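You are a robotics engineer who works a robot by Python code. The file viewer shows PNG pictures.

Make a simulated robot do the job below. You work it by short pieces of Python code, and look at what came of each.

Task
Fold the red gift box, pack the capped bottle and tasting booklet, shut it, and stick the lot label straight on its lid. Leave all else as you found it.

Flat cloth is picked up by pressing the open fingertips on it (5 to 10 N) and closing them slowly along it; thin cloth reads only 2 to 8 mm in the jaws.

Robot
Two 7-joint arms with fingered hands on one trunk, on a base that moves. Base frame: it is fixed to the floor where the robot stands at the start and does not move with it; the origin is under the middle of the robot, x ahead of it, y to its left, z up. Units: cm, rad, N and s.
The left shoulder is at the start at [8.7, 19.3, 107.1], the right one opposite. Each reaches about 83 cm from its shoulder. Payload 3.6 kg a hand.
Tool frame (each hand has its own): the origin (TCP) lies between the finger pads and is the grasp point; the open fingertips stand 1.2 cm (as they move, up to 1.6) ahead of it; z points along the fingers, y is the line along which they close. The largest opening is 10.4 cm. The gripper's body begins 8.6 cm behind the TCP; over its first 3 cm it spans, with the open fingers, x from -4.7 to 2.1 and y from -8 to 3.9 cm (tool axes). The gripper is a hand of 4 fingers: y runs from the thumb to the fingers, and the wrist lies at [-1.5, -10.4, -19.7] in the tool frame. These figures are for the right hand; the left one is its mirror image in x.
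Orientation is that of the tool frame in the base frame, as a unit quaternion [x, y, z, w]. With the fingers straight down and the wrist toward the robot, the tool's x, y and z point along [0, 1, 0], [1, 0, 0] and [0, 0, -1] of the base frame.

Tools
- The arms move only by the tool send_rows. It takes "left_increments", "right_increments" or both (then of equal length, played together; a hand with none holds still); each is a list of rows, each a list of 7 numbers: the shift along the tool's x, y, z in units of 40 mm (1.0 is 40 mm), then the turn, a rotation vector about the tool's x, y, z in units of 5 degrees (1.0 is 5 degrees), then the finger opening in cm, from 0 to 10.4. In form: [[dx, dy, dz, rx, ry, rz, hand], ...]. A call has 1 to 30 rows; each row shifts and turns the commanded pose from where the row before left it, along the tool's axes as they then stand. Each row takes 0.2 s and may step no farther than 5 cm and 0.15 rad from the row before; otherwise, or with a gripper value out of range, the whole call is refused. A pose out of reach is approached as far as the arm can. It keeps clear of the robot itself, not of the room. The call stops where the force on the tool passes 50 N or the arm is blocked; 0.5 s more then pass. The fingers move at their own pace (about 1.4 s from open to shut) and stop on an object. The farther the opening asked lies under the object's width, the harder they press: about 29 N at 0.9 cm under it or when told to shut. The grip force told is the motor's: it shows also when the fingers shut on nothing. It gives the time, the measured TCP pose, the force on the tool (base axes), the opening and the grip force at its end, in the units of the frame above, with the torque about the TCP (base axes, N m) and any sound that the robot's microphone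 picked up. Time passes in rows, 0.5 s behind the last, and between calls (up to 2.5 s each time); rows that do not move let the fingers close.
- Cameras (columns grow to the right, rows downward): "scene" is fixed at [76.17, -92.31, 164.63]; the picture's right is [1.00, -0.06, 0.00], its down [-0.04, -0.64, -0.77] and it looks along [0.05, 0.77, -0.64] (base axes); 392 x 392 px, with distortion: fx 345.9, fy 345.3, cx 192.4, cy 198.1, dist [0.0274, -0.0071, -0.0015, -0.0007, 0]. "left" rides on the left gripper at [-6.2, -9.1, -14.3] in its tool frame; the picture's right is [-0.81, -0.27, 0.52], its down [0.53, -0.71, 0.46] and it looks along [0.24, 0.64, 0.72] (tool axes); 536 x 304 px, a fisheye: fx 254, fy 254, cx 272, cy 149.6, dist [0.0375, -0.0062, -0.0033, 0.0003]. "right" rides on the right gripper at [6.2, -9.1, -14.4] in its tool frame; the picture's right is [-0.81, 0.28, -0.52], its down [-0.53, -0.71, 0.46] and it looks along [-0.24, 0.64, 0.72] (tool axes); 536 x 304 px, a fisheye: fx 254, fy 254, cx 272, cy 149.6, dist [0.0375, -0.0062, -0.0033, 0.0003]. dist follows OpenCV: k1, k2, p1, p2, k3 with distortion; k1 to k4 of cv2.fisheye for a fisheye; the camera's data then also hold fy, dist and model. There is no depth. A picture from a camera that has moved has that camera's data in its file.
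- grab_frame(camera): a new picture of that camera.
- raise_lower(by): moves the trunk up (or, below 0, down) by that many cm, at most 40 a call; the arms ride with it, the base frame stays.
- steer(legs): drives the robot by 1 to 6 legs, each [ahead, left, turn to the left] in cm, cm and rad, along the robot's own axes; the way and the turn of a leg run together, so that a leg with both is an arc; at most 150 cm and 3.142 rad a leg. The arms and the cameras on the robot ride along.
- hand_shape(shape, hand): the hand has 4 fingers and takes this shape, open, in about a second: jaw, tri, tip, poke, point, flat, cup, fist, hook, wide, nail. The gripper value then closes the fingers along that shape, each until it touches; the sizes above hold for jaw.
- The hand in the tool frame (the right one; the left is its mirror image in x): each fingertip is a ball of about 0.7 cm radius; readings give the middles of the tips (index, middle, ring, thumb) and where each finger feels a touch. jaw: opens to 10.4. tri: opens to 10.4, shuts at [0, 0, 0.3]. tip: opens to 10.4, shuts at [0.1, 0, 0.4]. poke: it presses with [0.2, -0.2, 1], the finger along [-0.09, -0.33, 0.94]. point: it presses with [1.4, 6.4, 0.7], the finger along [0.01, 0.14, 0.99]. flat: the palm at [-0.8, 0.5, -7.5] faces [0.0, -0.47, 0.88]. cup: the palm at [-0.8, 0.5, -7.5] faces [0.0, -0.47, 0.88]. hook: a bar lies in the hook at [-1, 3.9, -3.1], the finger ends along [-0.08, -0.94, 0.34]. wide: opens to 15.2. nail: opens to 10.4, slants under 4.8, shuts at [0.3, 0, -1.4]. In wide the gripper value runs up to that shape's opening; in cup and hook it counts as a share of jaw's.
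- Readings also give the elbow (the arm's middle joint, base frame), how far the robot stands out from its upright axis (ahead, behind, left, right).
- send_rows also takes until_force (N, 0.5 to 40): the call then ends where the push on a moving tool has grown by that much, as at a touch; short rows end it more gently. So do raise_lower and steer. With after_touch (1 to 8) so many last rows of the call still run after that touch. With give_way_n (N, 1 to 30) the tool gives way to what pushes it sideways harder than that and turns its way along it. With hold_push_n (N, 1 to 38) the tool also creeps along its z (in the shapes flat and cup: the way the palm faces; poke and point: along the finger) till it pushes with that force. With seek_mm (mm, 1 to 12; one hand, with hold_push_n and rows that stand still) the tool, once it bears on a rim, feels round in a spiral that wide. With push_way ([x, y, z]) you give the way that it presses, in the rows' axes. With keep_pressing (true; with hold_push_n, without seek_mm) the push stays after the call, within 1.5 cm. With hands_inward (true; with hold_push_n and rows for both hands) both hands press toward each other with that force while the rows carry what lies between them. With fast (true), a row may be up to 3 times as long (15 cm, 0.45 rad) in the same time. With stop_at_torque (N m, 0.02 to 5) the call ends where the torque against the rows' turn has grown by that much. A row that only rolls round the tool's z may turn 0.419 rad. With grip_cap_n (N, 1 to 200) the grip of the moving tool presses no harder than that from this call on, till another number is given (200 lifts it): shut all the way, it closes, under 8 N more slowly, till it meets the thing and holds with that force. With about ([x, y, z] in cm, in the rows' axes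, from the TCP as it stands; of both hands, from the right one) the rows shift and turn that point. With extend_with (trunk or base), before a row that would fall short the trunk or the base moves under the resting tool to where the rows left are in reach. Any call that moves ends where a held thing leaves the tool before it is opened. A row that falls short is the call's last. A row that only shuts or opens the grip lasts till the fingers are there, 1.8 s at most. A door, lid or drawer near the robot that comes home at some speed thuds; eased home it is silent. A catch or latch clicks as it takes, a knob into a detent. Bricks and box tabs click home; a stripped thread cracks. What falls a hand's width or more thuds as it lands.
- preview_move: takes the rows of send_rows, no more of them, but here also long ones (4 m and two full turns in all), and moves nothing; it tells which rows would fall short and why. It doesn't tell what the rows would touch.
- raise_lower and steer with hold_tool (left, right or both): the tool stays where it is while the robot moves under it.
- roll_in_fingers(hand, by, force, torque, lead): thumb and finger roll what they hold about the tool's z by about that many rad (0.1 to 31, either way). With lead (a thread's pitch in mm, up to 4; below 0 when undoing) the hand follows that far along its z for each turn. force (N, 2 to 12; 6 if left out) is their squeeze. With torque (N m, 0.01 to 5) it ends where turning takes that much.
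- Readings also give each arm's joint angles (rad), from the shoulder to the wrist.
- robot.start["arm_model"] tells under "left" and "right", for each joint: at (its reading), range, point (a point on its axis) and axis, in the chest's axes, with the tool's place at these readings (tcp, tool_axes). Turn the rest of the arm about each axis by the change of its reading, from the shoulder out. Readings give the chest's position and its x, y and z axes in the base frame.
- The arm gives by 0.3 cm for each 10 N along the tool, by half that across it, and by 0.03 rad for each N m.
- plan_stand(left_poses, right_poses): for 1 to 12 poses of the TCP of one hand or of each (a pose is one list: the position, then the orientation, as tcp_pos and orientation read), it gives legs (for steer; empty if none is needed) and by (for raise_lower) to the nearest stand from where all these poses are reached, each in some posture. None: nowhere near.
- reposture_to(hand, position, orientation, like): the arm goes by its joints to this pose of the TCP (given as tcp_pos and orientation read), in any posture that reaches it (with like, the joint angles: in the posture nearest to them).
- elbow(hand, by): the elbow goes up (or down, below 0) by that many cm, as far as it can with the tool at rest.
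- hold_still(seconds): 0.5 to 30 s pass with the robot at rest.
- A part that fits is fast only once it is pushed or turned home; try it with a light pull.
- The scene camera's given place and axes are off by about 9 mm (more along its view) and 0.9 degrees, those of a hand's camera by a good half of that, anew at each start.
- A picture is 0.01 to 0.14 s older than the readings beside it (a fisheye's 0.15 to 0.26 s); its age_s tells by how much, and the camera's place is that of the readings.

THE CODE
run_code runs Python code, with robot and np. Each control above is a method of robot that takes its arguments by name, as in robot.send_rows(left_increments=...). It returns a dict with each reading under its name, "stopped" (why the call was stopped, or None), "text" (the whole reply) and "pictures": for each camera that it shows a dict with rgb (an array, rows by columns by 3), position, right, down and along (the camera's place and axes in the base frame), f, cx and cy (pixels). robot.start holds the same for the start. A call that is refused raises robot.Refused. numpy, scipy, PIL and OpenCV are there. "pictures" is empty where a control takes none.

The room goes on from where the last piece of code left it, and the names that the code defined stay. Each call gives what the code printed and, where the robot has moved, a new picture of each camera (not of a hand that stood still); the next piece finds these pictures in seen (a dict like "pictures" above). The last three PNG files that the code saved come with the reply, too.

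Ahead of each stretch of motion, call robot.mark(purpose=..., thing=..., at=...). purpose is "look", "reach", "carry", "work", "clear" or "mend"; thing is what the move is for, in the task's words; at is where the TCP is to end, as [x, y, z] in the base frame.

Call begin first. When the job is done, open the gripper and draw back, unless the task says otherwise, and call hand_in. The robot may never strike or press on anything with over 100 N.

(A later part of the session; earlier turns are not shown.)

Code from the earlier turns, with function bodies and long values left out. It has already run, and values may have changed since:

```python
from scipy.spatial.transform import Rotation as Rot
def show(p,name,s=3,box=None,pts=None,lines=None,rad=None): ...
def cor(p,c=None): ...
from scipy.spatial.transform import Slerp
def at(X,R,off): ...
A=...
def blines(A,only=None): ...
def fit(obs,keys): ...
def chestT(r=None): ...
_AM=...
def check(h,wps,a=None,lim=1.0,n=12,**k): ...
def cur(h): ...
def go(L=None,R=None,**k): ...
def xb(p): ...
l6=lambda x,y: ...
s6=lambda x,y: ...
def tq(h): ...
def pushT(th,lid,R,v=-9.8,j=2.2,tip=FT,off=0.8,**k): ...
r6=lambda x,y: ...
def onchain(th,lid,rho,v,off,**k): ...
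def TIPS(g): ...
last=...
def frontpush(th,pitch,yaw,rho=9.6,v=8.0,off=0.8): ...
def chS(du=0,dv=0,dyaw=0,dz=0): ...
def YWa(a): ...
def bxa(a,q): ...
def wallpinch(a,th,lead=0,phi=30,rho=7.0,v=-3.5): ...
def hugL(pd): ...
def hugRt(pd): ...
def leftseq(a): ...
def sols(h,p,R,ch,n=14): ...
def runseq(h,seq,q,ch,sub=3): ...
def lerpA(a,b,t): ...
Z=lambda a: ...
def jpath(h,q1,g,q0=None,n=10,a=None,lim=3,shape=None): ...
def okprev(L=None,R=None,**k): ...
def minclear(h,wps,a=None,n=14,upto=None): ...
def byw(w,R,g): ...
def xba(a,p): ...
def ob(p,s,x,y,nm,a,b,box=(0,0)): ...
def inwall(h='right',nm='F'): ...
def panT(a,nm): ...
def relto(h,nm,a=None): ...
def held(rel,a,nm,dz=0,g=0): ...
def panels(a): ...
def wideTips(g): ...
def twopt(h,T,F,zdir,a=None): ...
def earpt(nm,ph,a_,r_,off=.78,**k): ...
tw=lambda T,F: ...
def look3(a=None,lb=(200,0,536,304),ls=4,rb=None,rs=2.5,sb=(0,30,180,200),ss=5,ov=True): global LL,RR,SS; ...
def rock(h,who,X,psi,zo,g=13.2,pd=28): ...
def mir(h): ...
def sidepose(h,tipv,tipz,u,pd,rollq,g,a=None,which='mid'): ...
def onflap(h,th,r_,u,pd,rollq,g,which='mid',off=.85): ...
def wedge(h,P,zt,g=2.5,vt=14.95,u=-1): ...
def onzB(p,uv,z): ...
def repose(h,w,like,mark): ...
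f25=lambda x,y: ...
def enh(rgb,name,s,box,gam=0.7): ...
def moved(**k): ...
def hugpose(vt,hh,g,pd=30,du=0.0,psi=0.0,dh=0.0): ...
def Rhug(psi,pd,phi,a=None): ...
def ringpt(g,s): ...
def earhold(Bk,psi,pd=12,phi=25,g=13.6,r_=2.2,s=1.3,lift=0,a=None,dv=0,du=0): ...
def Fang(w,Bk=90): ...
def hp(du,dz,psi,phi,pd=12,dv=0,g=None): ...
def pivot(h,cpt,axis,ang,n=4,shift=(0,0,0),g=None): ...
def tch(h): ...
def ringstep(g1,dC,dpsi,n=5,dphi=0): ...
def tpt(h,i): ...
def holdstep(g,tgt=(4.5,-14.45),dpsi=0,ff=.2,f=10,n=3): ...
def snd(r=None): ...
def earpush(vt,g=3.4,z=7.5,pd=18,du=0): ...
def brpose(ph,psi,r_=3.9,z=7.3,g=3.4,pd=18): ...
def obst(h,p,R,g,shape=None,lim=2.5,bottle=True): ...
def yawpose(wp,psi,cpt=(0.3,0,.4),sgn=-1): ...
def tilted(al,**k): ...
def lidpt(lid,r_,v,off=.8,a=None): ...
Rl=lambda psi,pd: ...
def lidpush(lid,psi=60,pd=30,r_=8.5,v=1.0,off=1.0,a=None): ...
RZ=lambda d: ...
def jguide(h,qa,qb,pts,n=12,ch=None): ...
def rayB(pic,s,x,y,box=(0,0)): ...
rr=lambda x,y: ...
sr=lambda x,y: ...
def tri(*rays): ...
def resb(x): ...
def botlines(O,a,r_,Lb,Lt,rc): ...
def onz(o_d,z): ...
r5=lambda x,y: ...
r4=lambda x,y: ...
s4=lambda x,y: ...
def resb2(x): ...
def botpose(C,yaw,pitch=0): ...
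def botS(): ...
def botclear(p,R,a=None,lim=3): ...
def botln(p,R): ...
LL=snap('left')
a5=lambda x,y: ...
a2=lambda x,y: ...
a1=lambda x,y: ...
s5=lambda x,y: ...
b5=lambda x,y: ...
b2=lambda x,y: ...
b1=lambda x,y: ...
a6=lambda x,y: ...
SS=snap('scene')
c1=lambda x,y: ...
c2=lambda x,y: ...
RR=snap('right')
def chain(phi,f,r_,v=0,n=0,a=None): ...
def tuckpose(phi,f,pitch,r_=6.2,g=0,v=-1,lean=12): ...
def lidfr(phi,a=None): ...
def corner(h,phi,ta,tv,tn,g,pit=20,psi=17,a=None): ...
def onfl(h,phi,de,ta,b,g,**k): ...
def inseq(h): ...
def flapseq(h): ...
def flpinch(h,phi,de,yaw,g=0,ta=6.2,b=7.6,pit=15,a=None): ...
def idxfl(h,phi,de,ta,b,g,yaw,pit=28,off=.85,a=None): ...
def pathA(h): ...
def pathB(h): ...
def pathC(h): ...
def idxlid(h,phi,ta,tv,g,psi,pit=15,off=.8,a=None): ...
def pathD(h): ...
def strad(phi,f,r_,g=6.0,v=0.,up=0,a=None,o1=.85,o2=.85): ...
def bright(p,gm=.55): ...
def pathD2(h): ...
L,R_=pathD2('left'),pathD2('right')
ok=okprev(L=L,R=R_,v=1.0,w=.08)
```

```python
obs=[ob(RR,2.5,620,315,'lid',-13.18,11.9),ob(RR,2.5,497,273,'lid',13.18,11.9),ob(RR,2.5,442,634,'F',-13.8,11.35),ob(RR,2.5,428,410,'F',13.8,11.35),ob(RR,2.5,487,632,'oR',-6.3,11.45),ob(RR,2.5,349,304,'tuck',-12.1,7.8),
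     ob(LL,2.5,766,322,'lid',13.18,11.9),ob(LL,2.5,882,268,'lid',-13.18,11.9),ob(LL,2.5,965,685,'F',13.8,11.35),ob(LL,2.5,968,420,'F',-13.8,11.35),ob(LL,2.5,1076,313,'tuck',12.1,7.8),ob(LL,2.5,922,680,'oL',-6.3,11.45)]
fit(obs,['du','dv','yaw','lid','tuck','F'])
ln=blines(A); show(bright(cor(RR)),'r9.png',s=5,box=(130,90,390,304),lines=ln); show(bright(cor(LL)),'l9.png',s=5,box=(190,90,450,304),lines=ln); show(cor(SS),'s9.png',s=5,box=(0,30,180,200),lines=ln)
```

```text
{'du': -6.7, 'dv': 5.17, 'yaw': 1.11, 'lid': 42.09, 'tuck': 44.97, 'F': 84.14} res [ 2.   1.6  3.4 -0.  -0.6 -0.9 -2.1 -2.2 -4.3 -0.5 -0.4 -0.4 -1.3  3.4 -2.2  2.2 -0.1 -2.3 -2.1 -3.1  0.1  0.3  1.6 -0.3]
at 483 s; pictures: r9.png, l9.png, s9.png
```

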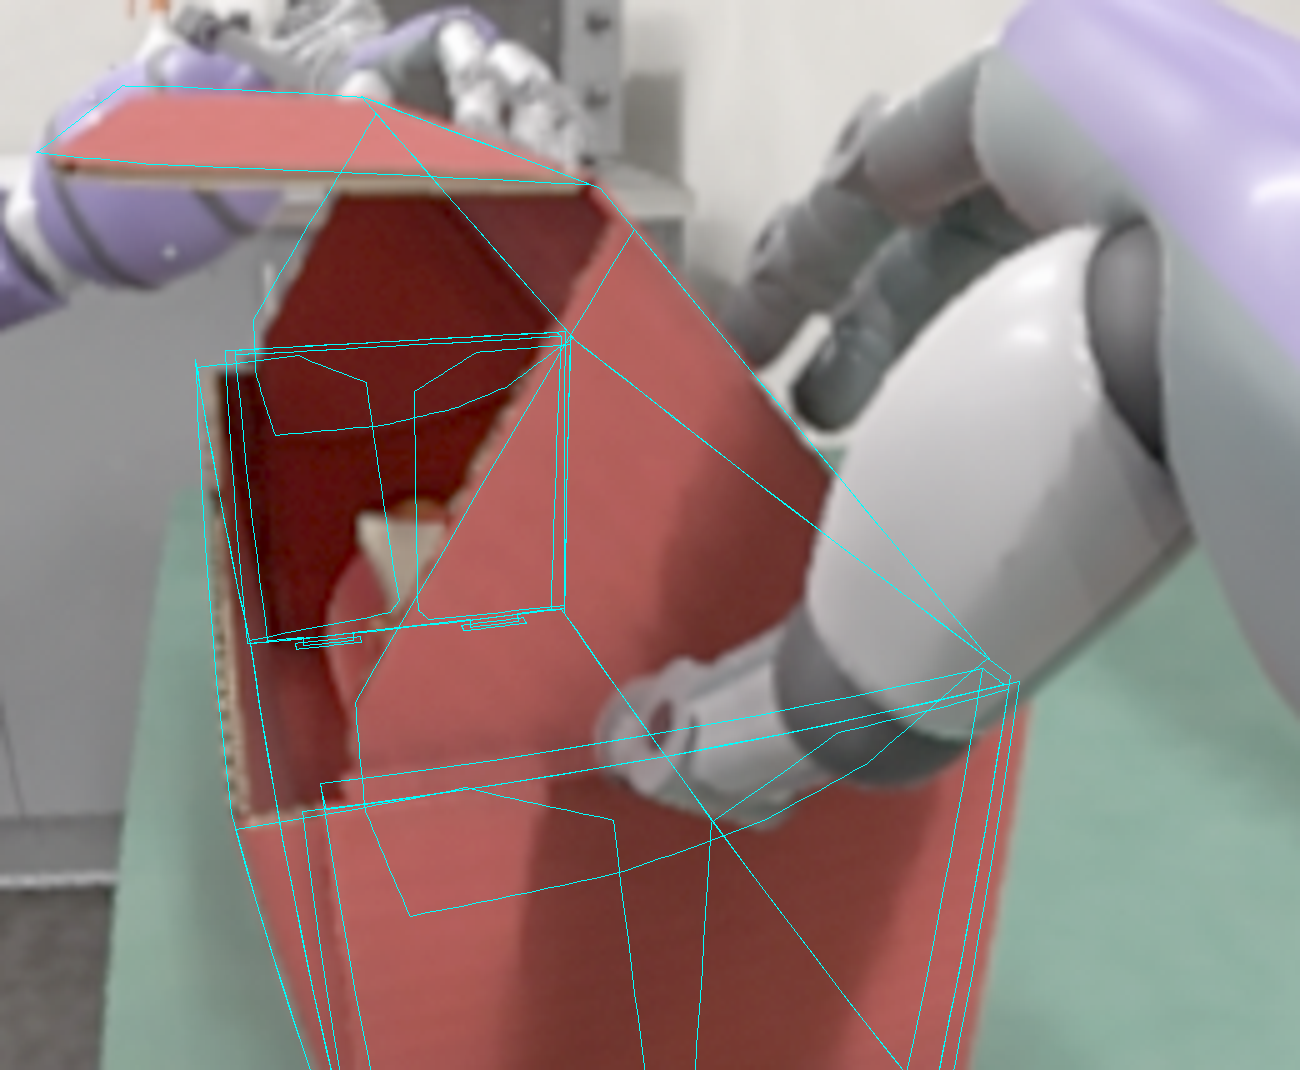

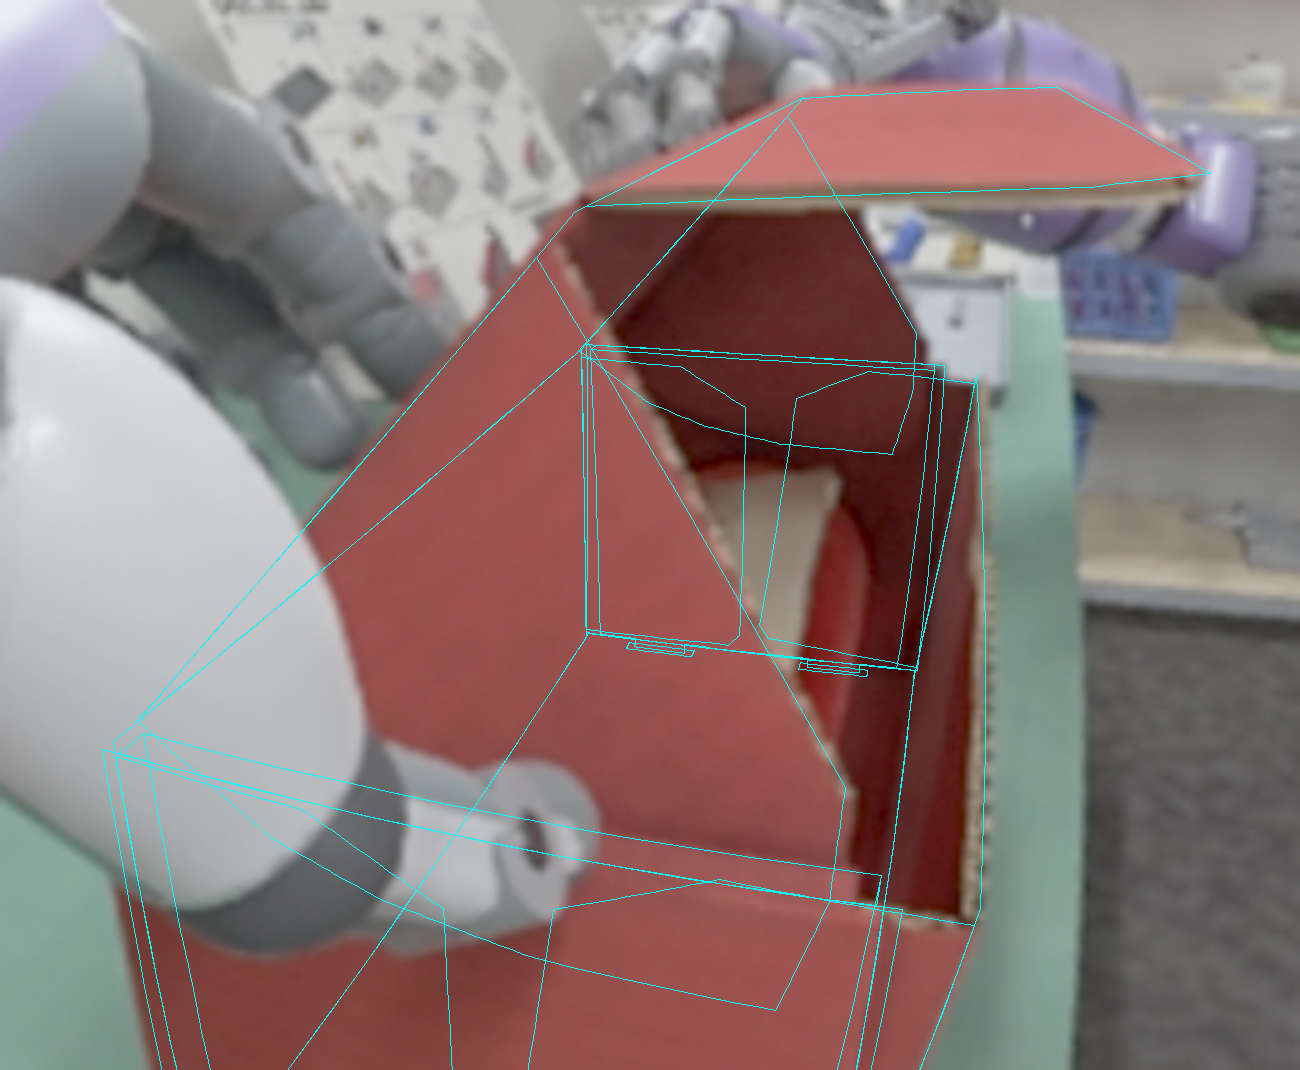

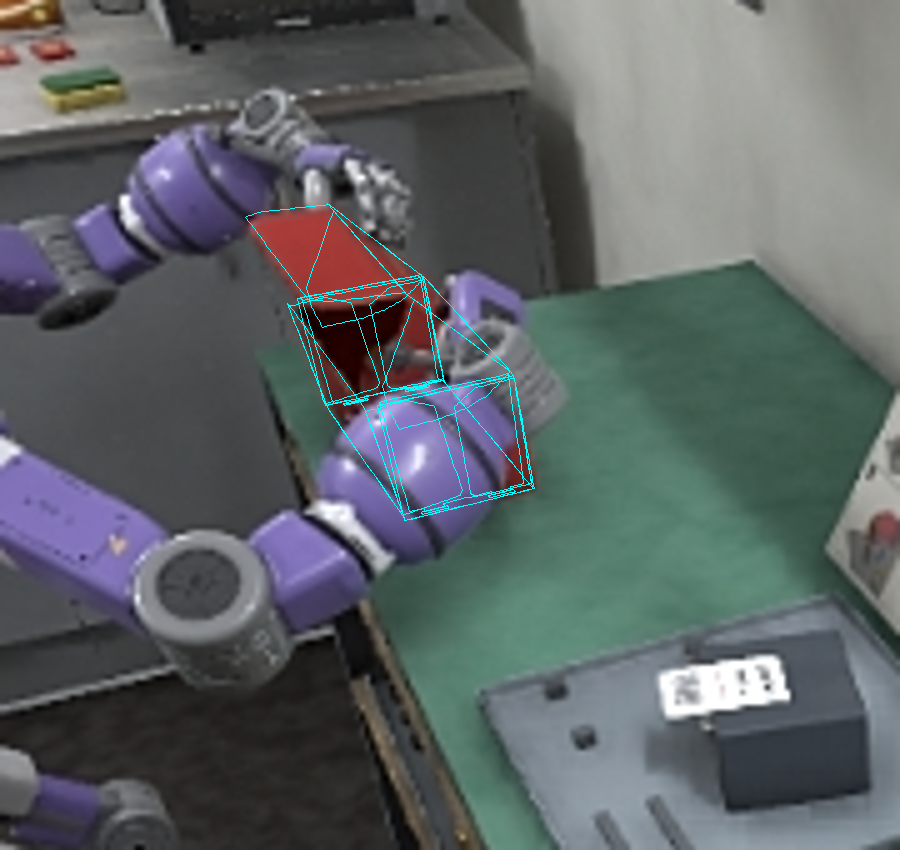

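```python
A.update(du=-6.62)
SQ=((41,45,4.6),(44,65,4.8),(46.5,85,5.1),(49,103,5.3),(54,103,5.3),(60,99,5.0))
ws=[strad(*s)[0] for s in SQ]
for s in SQ: w,t,pit=strad(*s); print(s,w[0].round(1),'a %.1f pit %.0f'%(t,pit))
p,R=cur('right'); w0=strad(41,45,4.6,up=1.6)[0]
SL=Slerp([0,1],Rot.concatenate([R,w0[1]]))
th=lambda X,t,g:(at(bxa(A,X),SL(t),wideTips(g)[3]),SL(t),g)
pathE=[th((-2.6,-16.9,16.2),.12,5.8),th((-4.6,-15.5,21.4),.45,6.0),th((-6.0,-8,23.2),.8,6.0),w0]
check('right',pathE,lim=1.5,n=12,shape='wide')
print(runseq('right',[(p,R)]+[w[:2] for w in pathE+ws],np.array(last['right_joint angles']),chestT()))
print(okprev(R=pathE+ws,v=3,w=.13))
print(np.array(_AM['right'][5]).round(2).tolist())
```

```text
(41, 45, 4.6) [ -9.    5.1 105.7] a 9.2 pit -21
(44, 65, 4.8) [ -9.6   5.1 104.3] a 9.0 pit -5
(46.5, 85, 5.1) [ -9.6   5.1 102.9] a 8.6 pit 8
(49, 103, 5.3) [ -9.    5.1 101.4] a 7.4 pit 16
(54, 103, 5.3) [ -9.3   5.1 100.6] a 7.4 pit 21
(60, 99, 5.0) [-9.8  5.1 99.9] a 7.5 pit 23
0 [ -6.18  -9.08 100.65] err 0.0 mar 0.58 {'lid:indextip': -0.4, 'lid:middletip': 0.0, 'lid:ringtip': 0.7, 'dR:indextip': 0.4, 'dR:middletip': 0.6, 'dR:ringtip': 0.8}
1 [ -6.46  -9.63 102.58] err 0.0 mar 0.71 {'lid:indextip': 0.7, 'lid:middletip': 1.1, 'dR:indextip': 1.0, 'dR:middletip': 1.2}
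2 [ -6.74  -9.68 104.02] err 0.0 mar 0.76 {'lid:indextip': 1.5}
3 [ -7.04  -9.5  105.32] err 0.0 mar 0.73 {}
4 [ -7.33  -9.18 106.4 ] err 0.0 mar 0.69 {}
5 [ -7.63  -8.76 107.11] err 0.0 mar 0.63 {}
6 [ -7.92  -8.16 107.4 ] err 0.0 mar 0.57 {}
7 [ -8.25  -6.97 107.61] err 0.0 mar 0.51 {'tuck:thumbtip': 1.2}
8 [ -8.56  -5.31 107.76] err 0.0 mar 0.45 {'tuck:thumbtip': 1.4}
9 [ -8.79  -3.34 107.85] err 0.0 mar 0.39 {}
10 [ -8.89  -1.17 107.84] err 0.0 mar 0.34 {}
11 [ -8.95   1.72 107.62] err 0.0 mar 0.29 {'lid:middletip': 1.4, 'lid:indextip': 1.5}
12 [ -8.97   5.13 107.26] err 0.0 mar 0.24 {'lid:middletip': 1.1, 'lid:indextip': 1.1, 'lid:ringtip': 1.5}
(['0.0/0.66', '0.0/0.65', '0.0/0.60', '0.0/0.37', '0.0/0.25', '0.0/0.26', '0.0/0.30', '0.0/0.33', '0.0/0.31', '0.0/0.27', '0.0/0.22'], array([ 2.46,  0.41, -1.57,  2.29,  0.84, -1.76,  1.79]))
(True, 20, 'every row is in reach')
[[-1.15, 2.97], [-0.4, 2.57], [-2.57, 2.57], [0.03, 2.51], [-2.86, 2.86], [-2.01, 2.01], [-3.0, 3.0]]
at 483 s; pictures: scene
```

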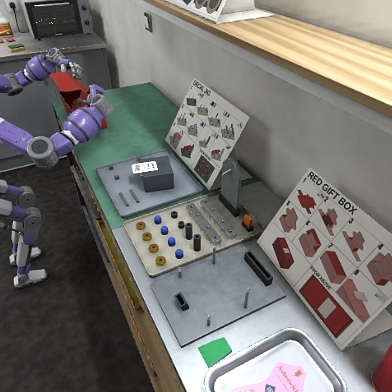

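```python
ok=okprev(R=pathE,v=3,w=.13); print(ok)
if ok[0]:
    r=go(R=pathE,v=3,w=.13,mark=('reach','tuck flap of the red gift box','R'))
    for h in('left','right'): tch(h)
    look3(A,lb=None,ls=2.5,ov=True)
```

```text
(True, 14, 'every row is in reach')
t 486.0 stopped: None
left B [ -6.69  19.4  100.57] z [-0.2  -0.77 -0.61] y [ 0.56 -0.6   0.57] F [ 2.52 -0.52  2.5 ] w 5.41 g 0.0 q [1.344, 0.876, -0.361, 1.609, 2.248, -1.22, -0.415]
right B [ -9.05   5.11 107.23] z [-0.36 -0.01 -0.93] y [ 0.93  0.02 -0.36] F [-1.47 -0.08  1.4 ] w 5.93 g 0.1 q [2.541, 0.288, -1.367, 1.491, 1.653, -1.805, 1.196]
  | left_touch: [[-0.73, 3.01, 0.69], -, -, -]
  | right joints allow a turn about the tool's z of: [1.222, -2.094]
  | stops so far: 1, the hardest at 55 N
left touch [ 1.07 11.7  17.11]
[[1.42, 11.77, 17.52], [2.95, 12.08, 16.49], [4.23, 12.75, 15.9], [-1.81, 16.07, 13.16]]
[[0.73, 0.58, 20.36], [0.9, -1.26, 20.43], [1.0, -2.82, 20.66], [-5.95, -0.06, 23.08]]
at 486 s; pictures: scene, right, r9.png, l9.png, s9.png
```

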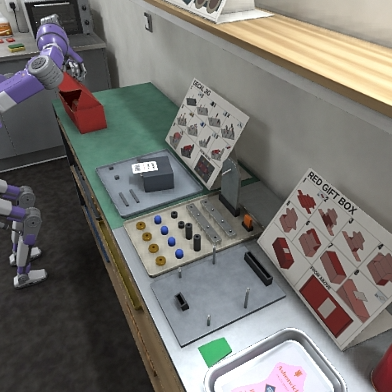

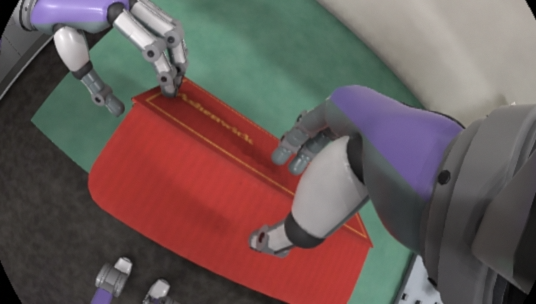

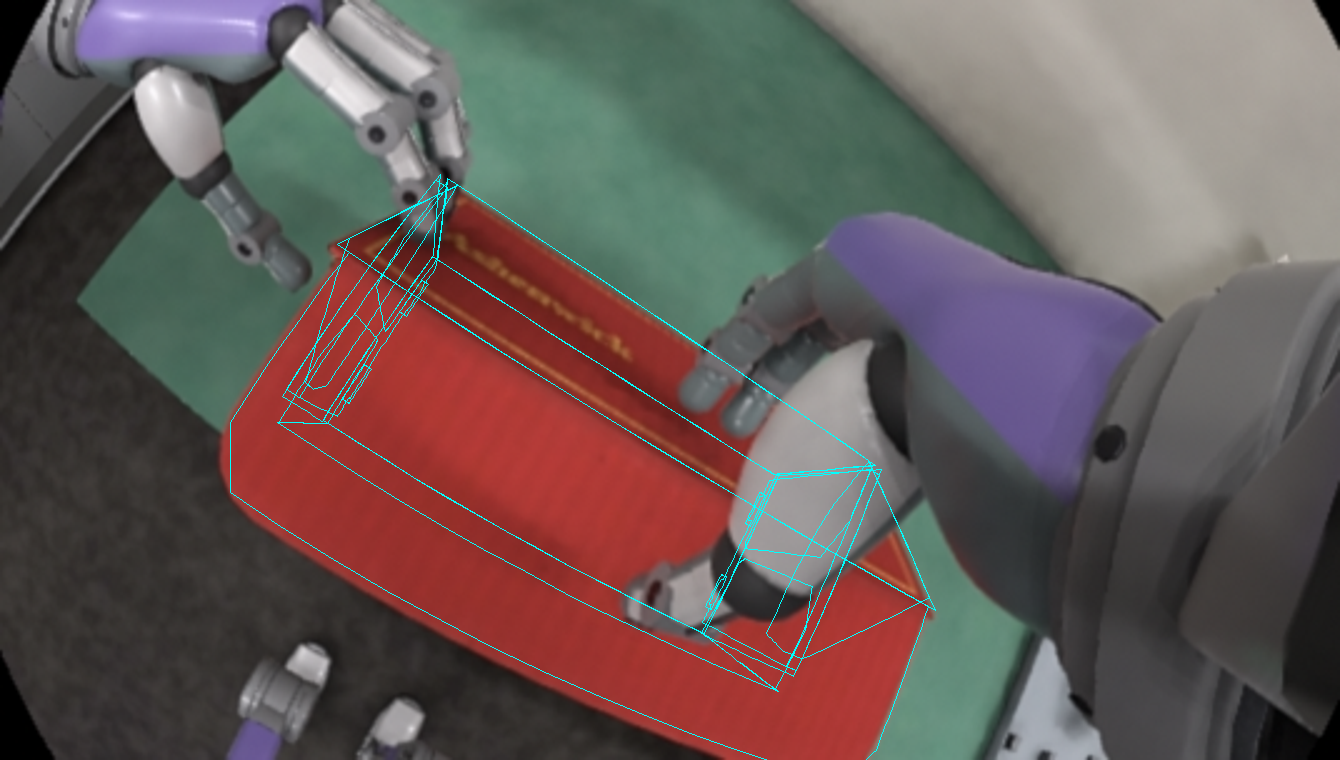

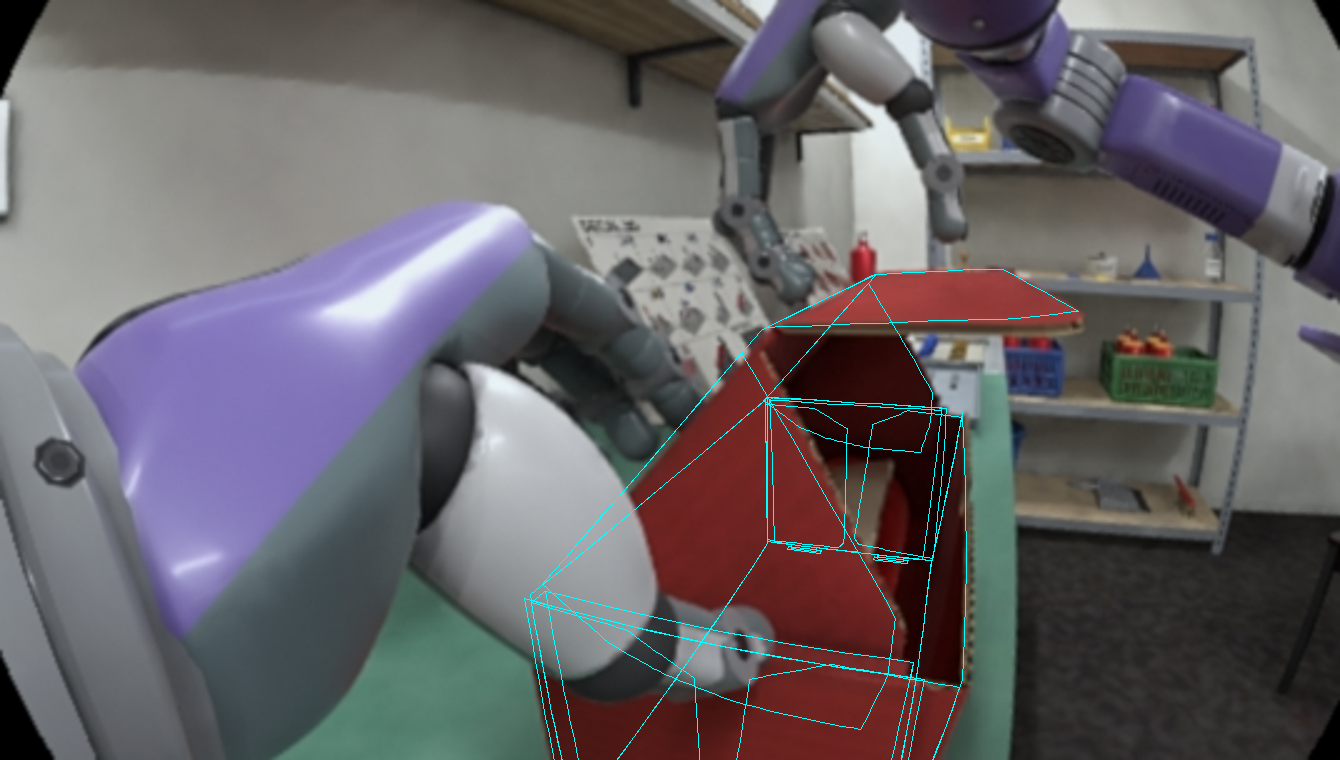

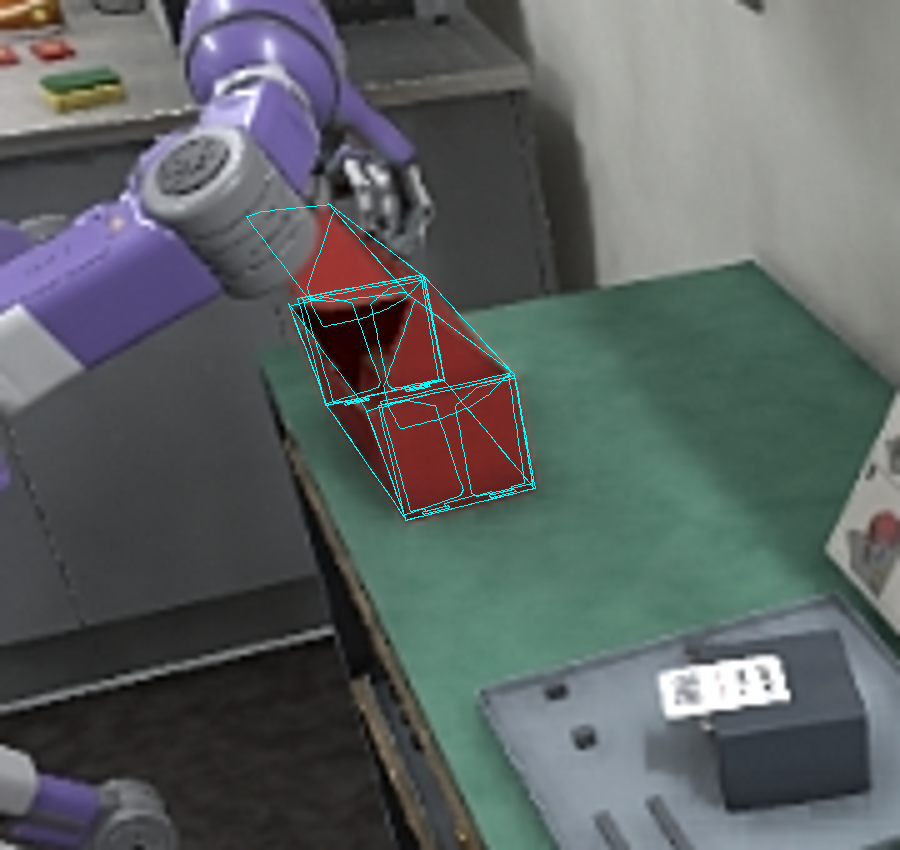

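```python
A.update(du=-6.7)
SQ=((41.5,45,4.6),(44,65,4.8),(46.5,85,5.1),(49,100,5.3))
ws=[strad(*s,o2=.75)[0] for s in SQ]
ok=okprev(R=ws,v=1.2,w=.09); print(ok)
if ok[0]:
    r=go(R=ws,v=1.2,w=.09,mark=('work','tuck flap of the red gift box','R'))
    for h in('left','right'): tch(h)
    A.update(lid=50,tuck=100)
    look3(A,lb=(190,90,450,304),ls=5,ov=True)
```

```text
(True, 10, 'every row is in reach')
t 488.5 stopped: None
left B [ -6.89  19.4  100.81] z [-0.2  -0.77 -0.61] y [ 0.55 -0.6   0.58] F [-0.22 -0.23 -0.2 ] w 5.39 g 0.0 q [1.354, 0.88, -0.361, 1.614, 2.246, -1.222, -0.407]
right B [ -9.41   5.23 101.77] z [ 0.25  0.01 -0.97] y [0.97 0.02 0.25] F [-4.11 -0.06  3.9 ] w 6.08 g 0.0 q [2.55, 0.431, -1.543, 2.166, 1.072, -1.641, 1.684]
  | right_touch: [-, -, -, [0.0, -3.63, 0.72]]
  | right joints allow a turn about the tool's z of: [1.745, -4.189]
  | stops so far: 1, the hardest at 55 N
[[1.37, 11.72, 17.72], [2.82, 12.08, 16.73], [4.11, 12.76, 16.16], [-1.91, 16.08, 13.39]]
right touch [-6.05  0.11 15.01]
[[0.84, 0.75, 17.07], [0.96, -1.09, 17.21], [0.92, -2.65, 17.44], [-6.49, 0.02, 15.29]]
at 489 s; pictures: scene, right, r9.png, l9.png, s9.png
```

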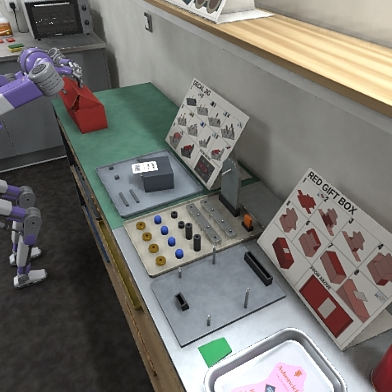

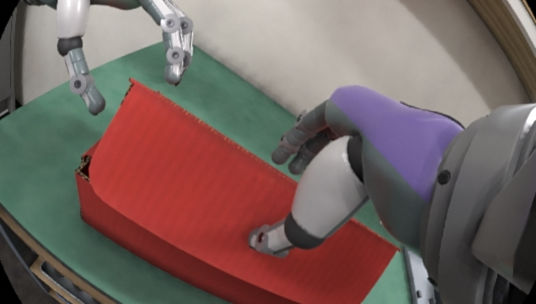

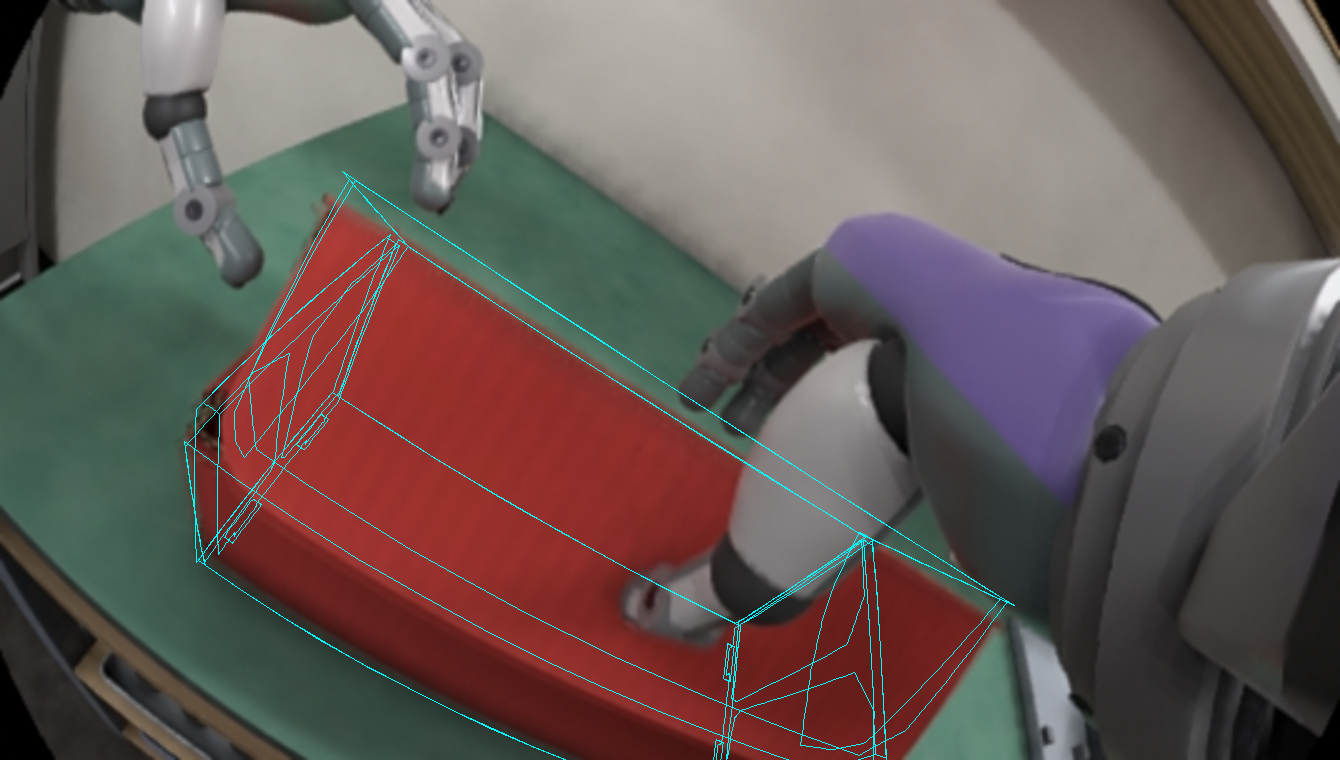

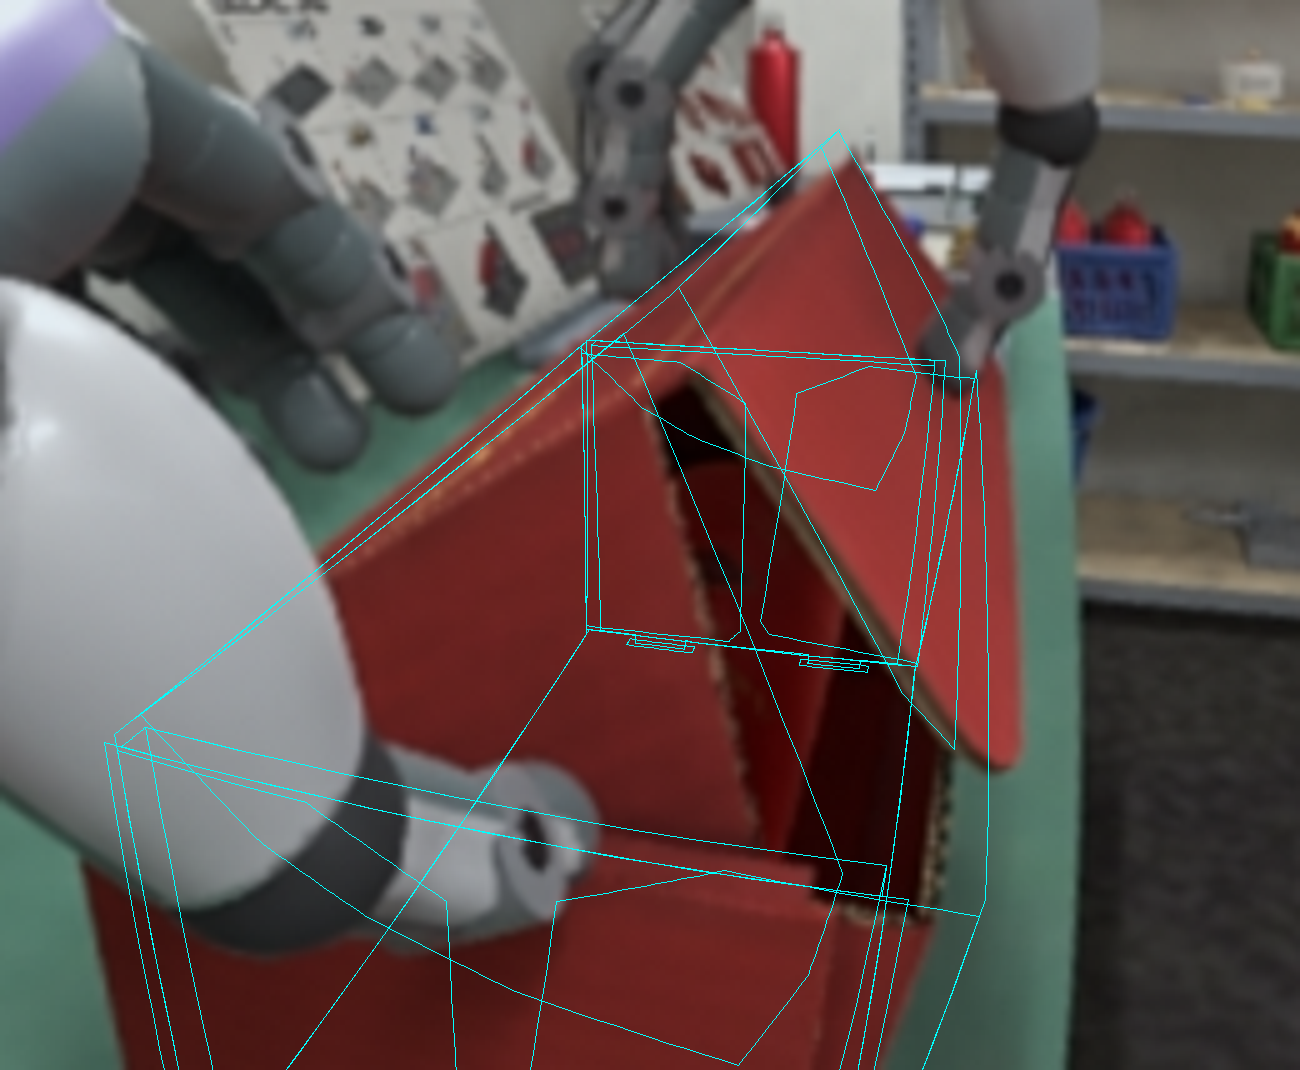

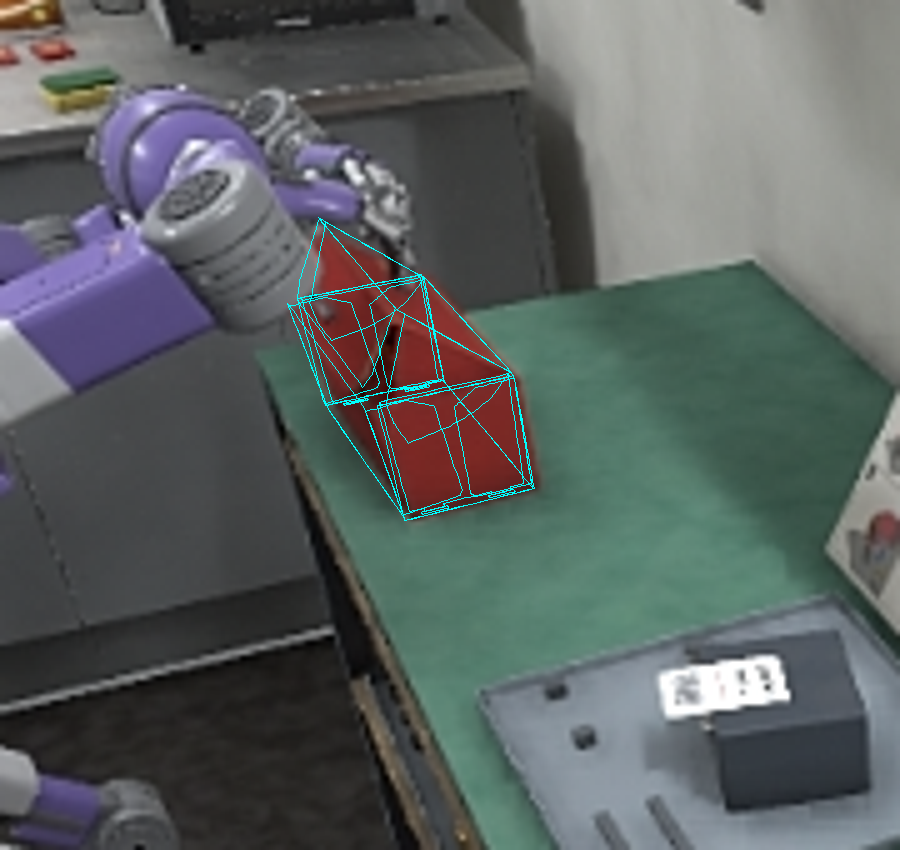

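```python
LB=(190,90)
obs=[ob(LL,5,690,372,'lid',13.18,11.9,LB),ob(LL,5,855,158,'lid',-13.18,11.9,LB),ob(LL,5,1012,762,'tuck',11.4,8,LB),ob(LL,5,928,924,'F',13.8,11.35,LB),
     ob(RR,2.5,327,196,'lid',13.18,11.9),ob(RR,2.5,189,438,'F',13.8,11.35),ob(RR,2.5,1008,618,'lid',-13.18,11.9),
     ob(SS,5,541,486,'base',-14.35,6.3,(0,30)),ob(SS,5,521,378,'oR',6.3,11.45,(0,30))]
fit(obs,['du','dv','yaw','lid','tuck'])
ln=blines(A); show(bright(cor(RR)),'r9.png',s=2.5,lines=ln); show(bright(cor(LL)),'l9.png',s=5,box=(190,90,450,304),lines=ln); show(cor(SS),'s9.png',s=8,box=(30,50,130,150),lines=ln)
phi=A['lid']-(90-A['Bk']); print(phi,xba(A,chain(phi,A['tuck'],8)),xba(A,chain(phi,A['tuck'],0))); tch('right'); tch('left')
```

```text
{'du': -6.32, 'dv': 5.26, 'yaw': 1.09, 'lid': 54.8, 'tuck': 89.14} res [-0.5 -2.6 -1.7 -0.8  0.4  1.2  5.9 -4.8 -0.   0.1  0.5 -2.5 -4.1  0.7 -0.5  0.4 -0.7 -0.7]
53.83576424460302 [-8.03 -0.   11.98] [-3.22 -0.   18.37]
right touch [-6.43  0.03 15.01]
[[0.46, 0.67, 17.07], [0.58, -1.17, 17.21], [0.54, -2.74, 17.44], [-6.87, -0.06, 15.29]]
[[0.98, 11.64, 17.72], [2.44, 12.0, 16.73], [3.72, 12.67, 16.16], [-2.3, 16.0, 13.39]]
at 489 s; pictures: r9.png, l9.png, s9.png
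```

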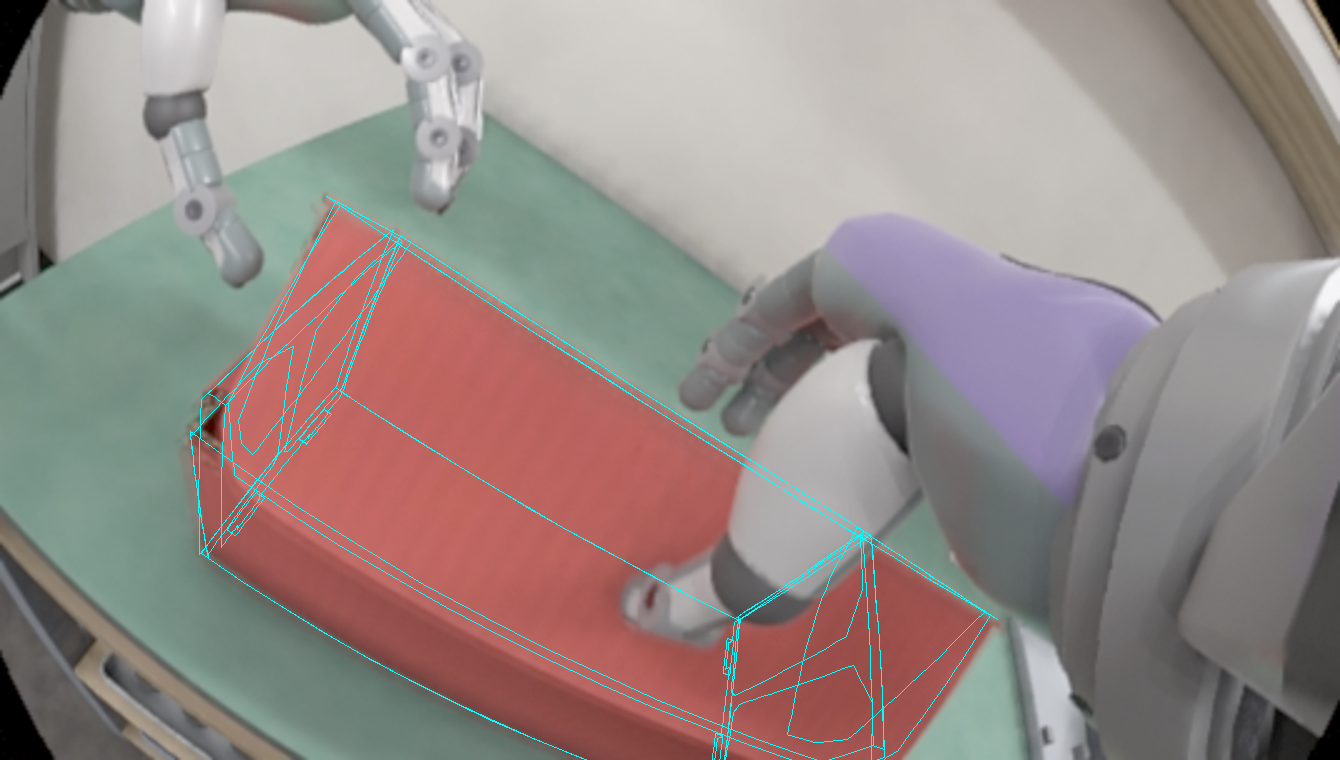

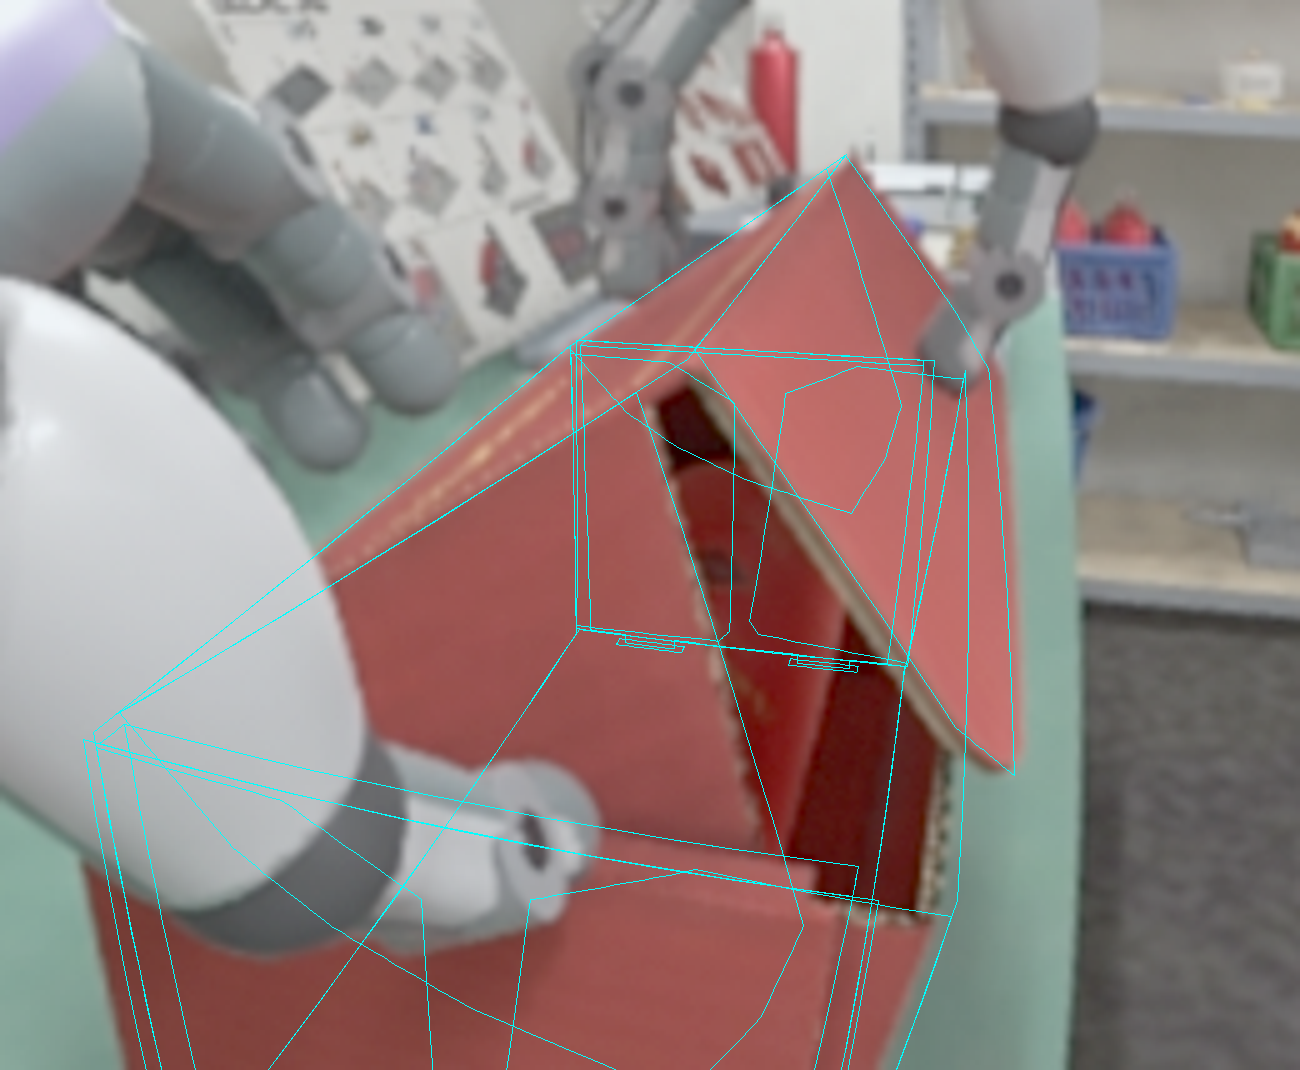

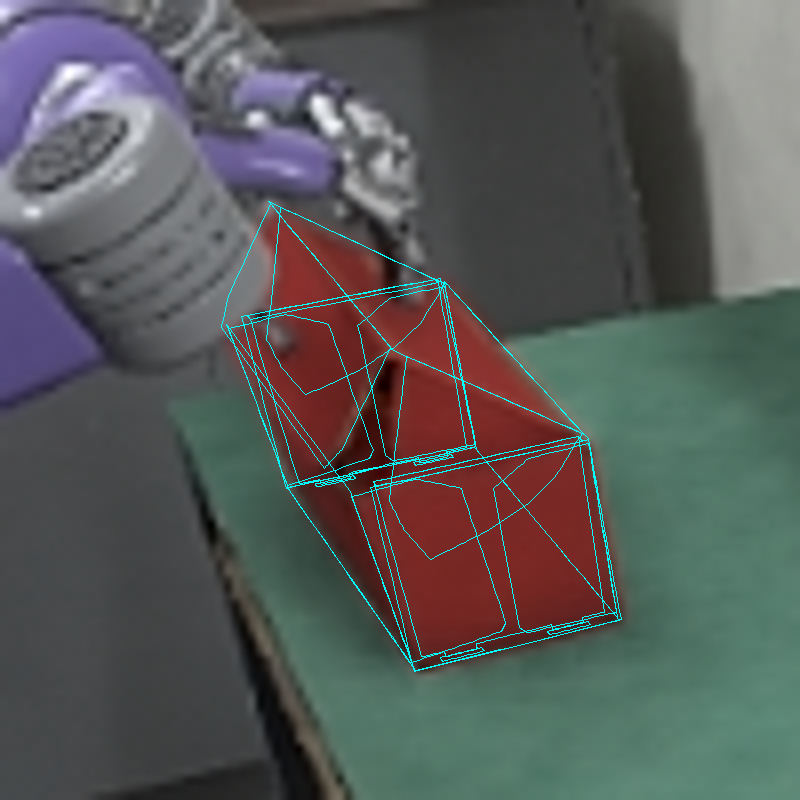

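```python
A.update(du=-6.22)
SQ=((52,94,4.6),(51,103,4.6))
for s in SQ: w,t,pit=strad(*s,o2=.8); print(s,w[0].round(2),'a %.1f pit %.0f'%(t,pit))
ws=[strad(*s,o2=.8)[0]+(3,) for s in SQ]
ok=okprev(R=ws,v=.6,w=.06); print(ok)
if ok[0]:
    r=go(R=ws,v=.6,w=.06,mark=('work','tuck flap of the red gift box','R'))
    tch('right')
    A.update(lid=52,tuck=103)
    look3(A,lb=(190,90,450,304),ls=5,ov=True,sb=(30,50,130,150),ss=8)
```

```text
(52, 94, 4.6) [ -8.86   5.21 101.43] a 7.4 pit 9
(51, 103, 4.6) [ -8.23   5.22 101.13] a 6.7 pit 8
(True, 8, 'every row is in reach')
t 491.5 stopped: None
left B [ -6.88  19.42 100.79] z [-0.2  -0.77 -0.61] y [ 0.55 -0.6   0.58] F [-0.36 -0.05 -0.4 ] w 5.39 g 0.1 q [1.354, 0.88, -0.361, 1.614, 2.246, -1.222, -0.407]
right B [ -8.06   5.23 100.91] z [ 0.15  0.01 -0.99] y [0.99 0.02 0.15] F [-4.17  0.3   3.8 ] w 6.06 g 0.1 q [2.519, 0.428, -1.529, 2.058, 1.145, -1.602, 1.59]
  | right_touch: [[0.61, 3.28, 0.88], [-1.1, 3.28, 0.92], -, [-0.05, -3.38, 0.69]]
  | right joints allow a turn about the tool's z of: [2.269, -4.014]
  | stops so far: 1, the hardest at 55 N
right touch [ 1.53  0.61 15.35]
right touch [ 1.53 -1.1  15.31]
right touch [-5.09 -0.05 14.57]
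[[1.9, 0.61, 15.86], [1.87, -1.21, 15.98], [1.85, -2.77, 16.21], [-5.57, -0.06, 14.9]]
at 492 s; pictures: scene, right, r9.png, l9.png, s9.png
```

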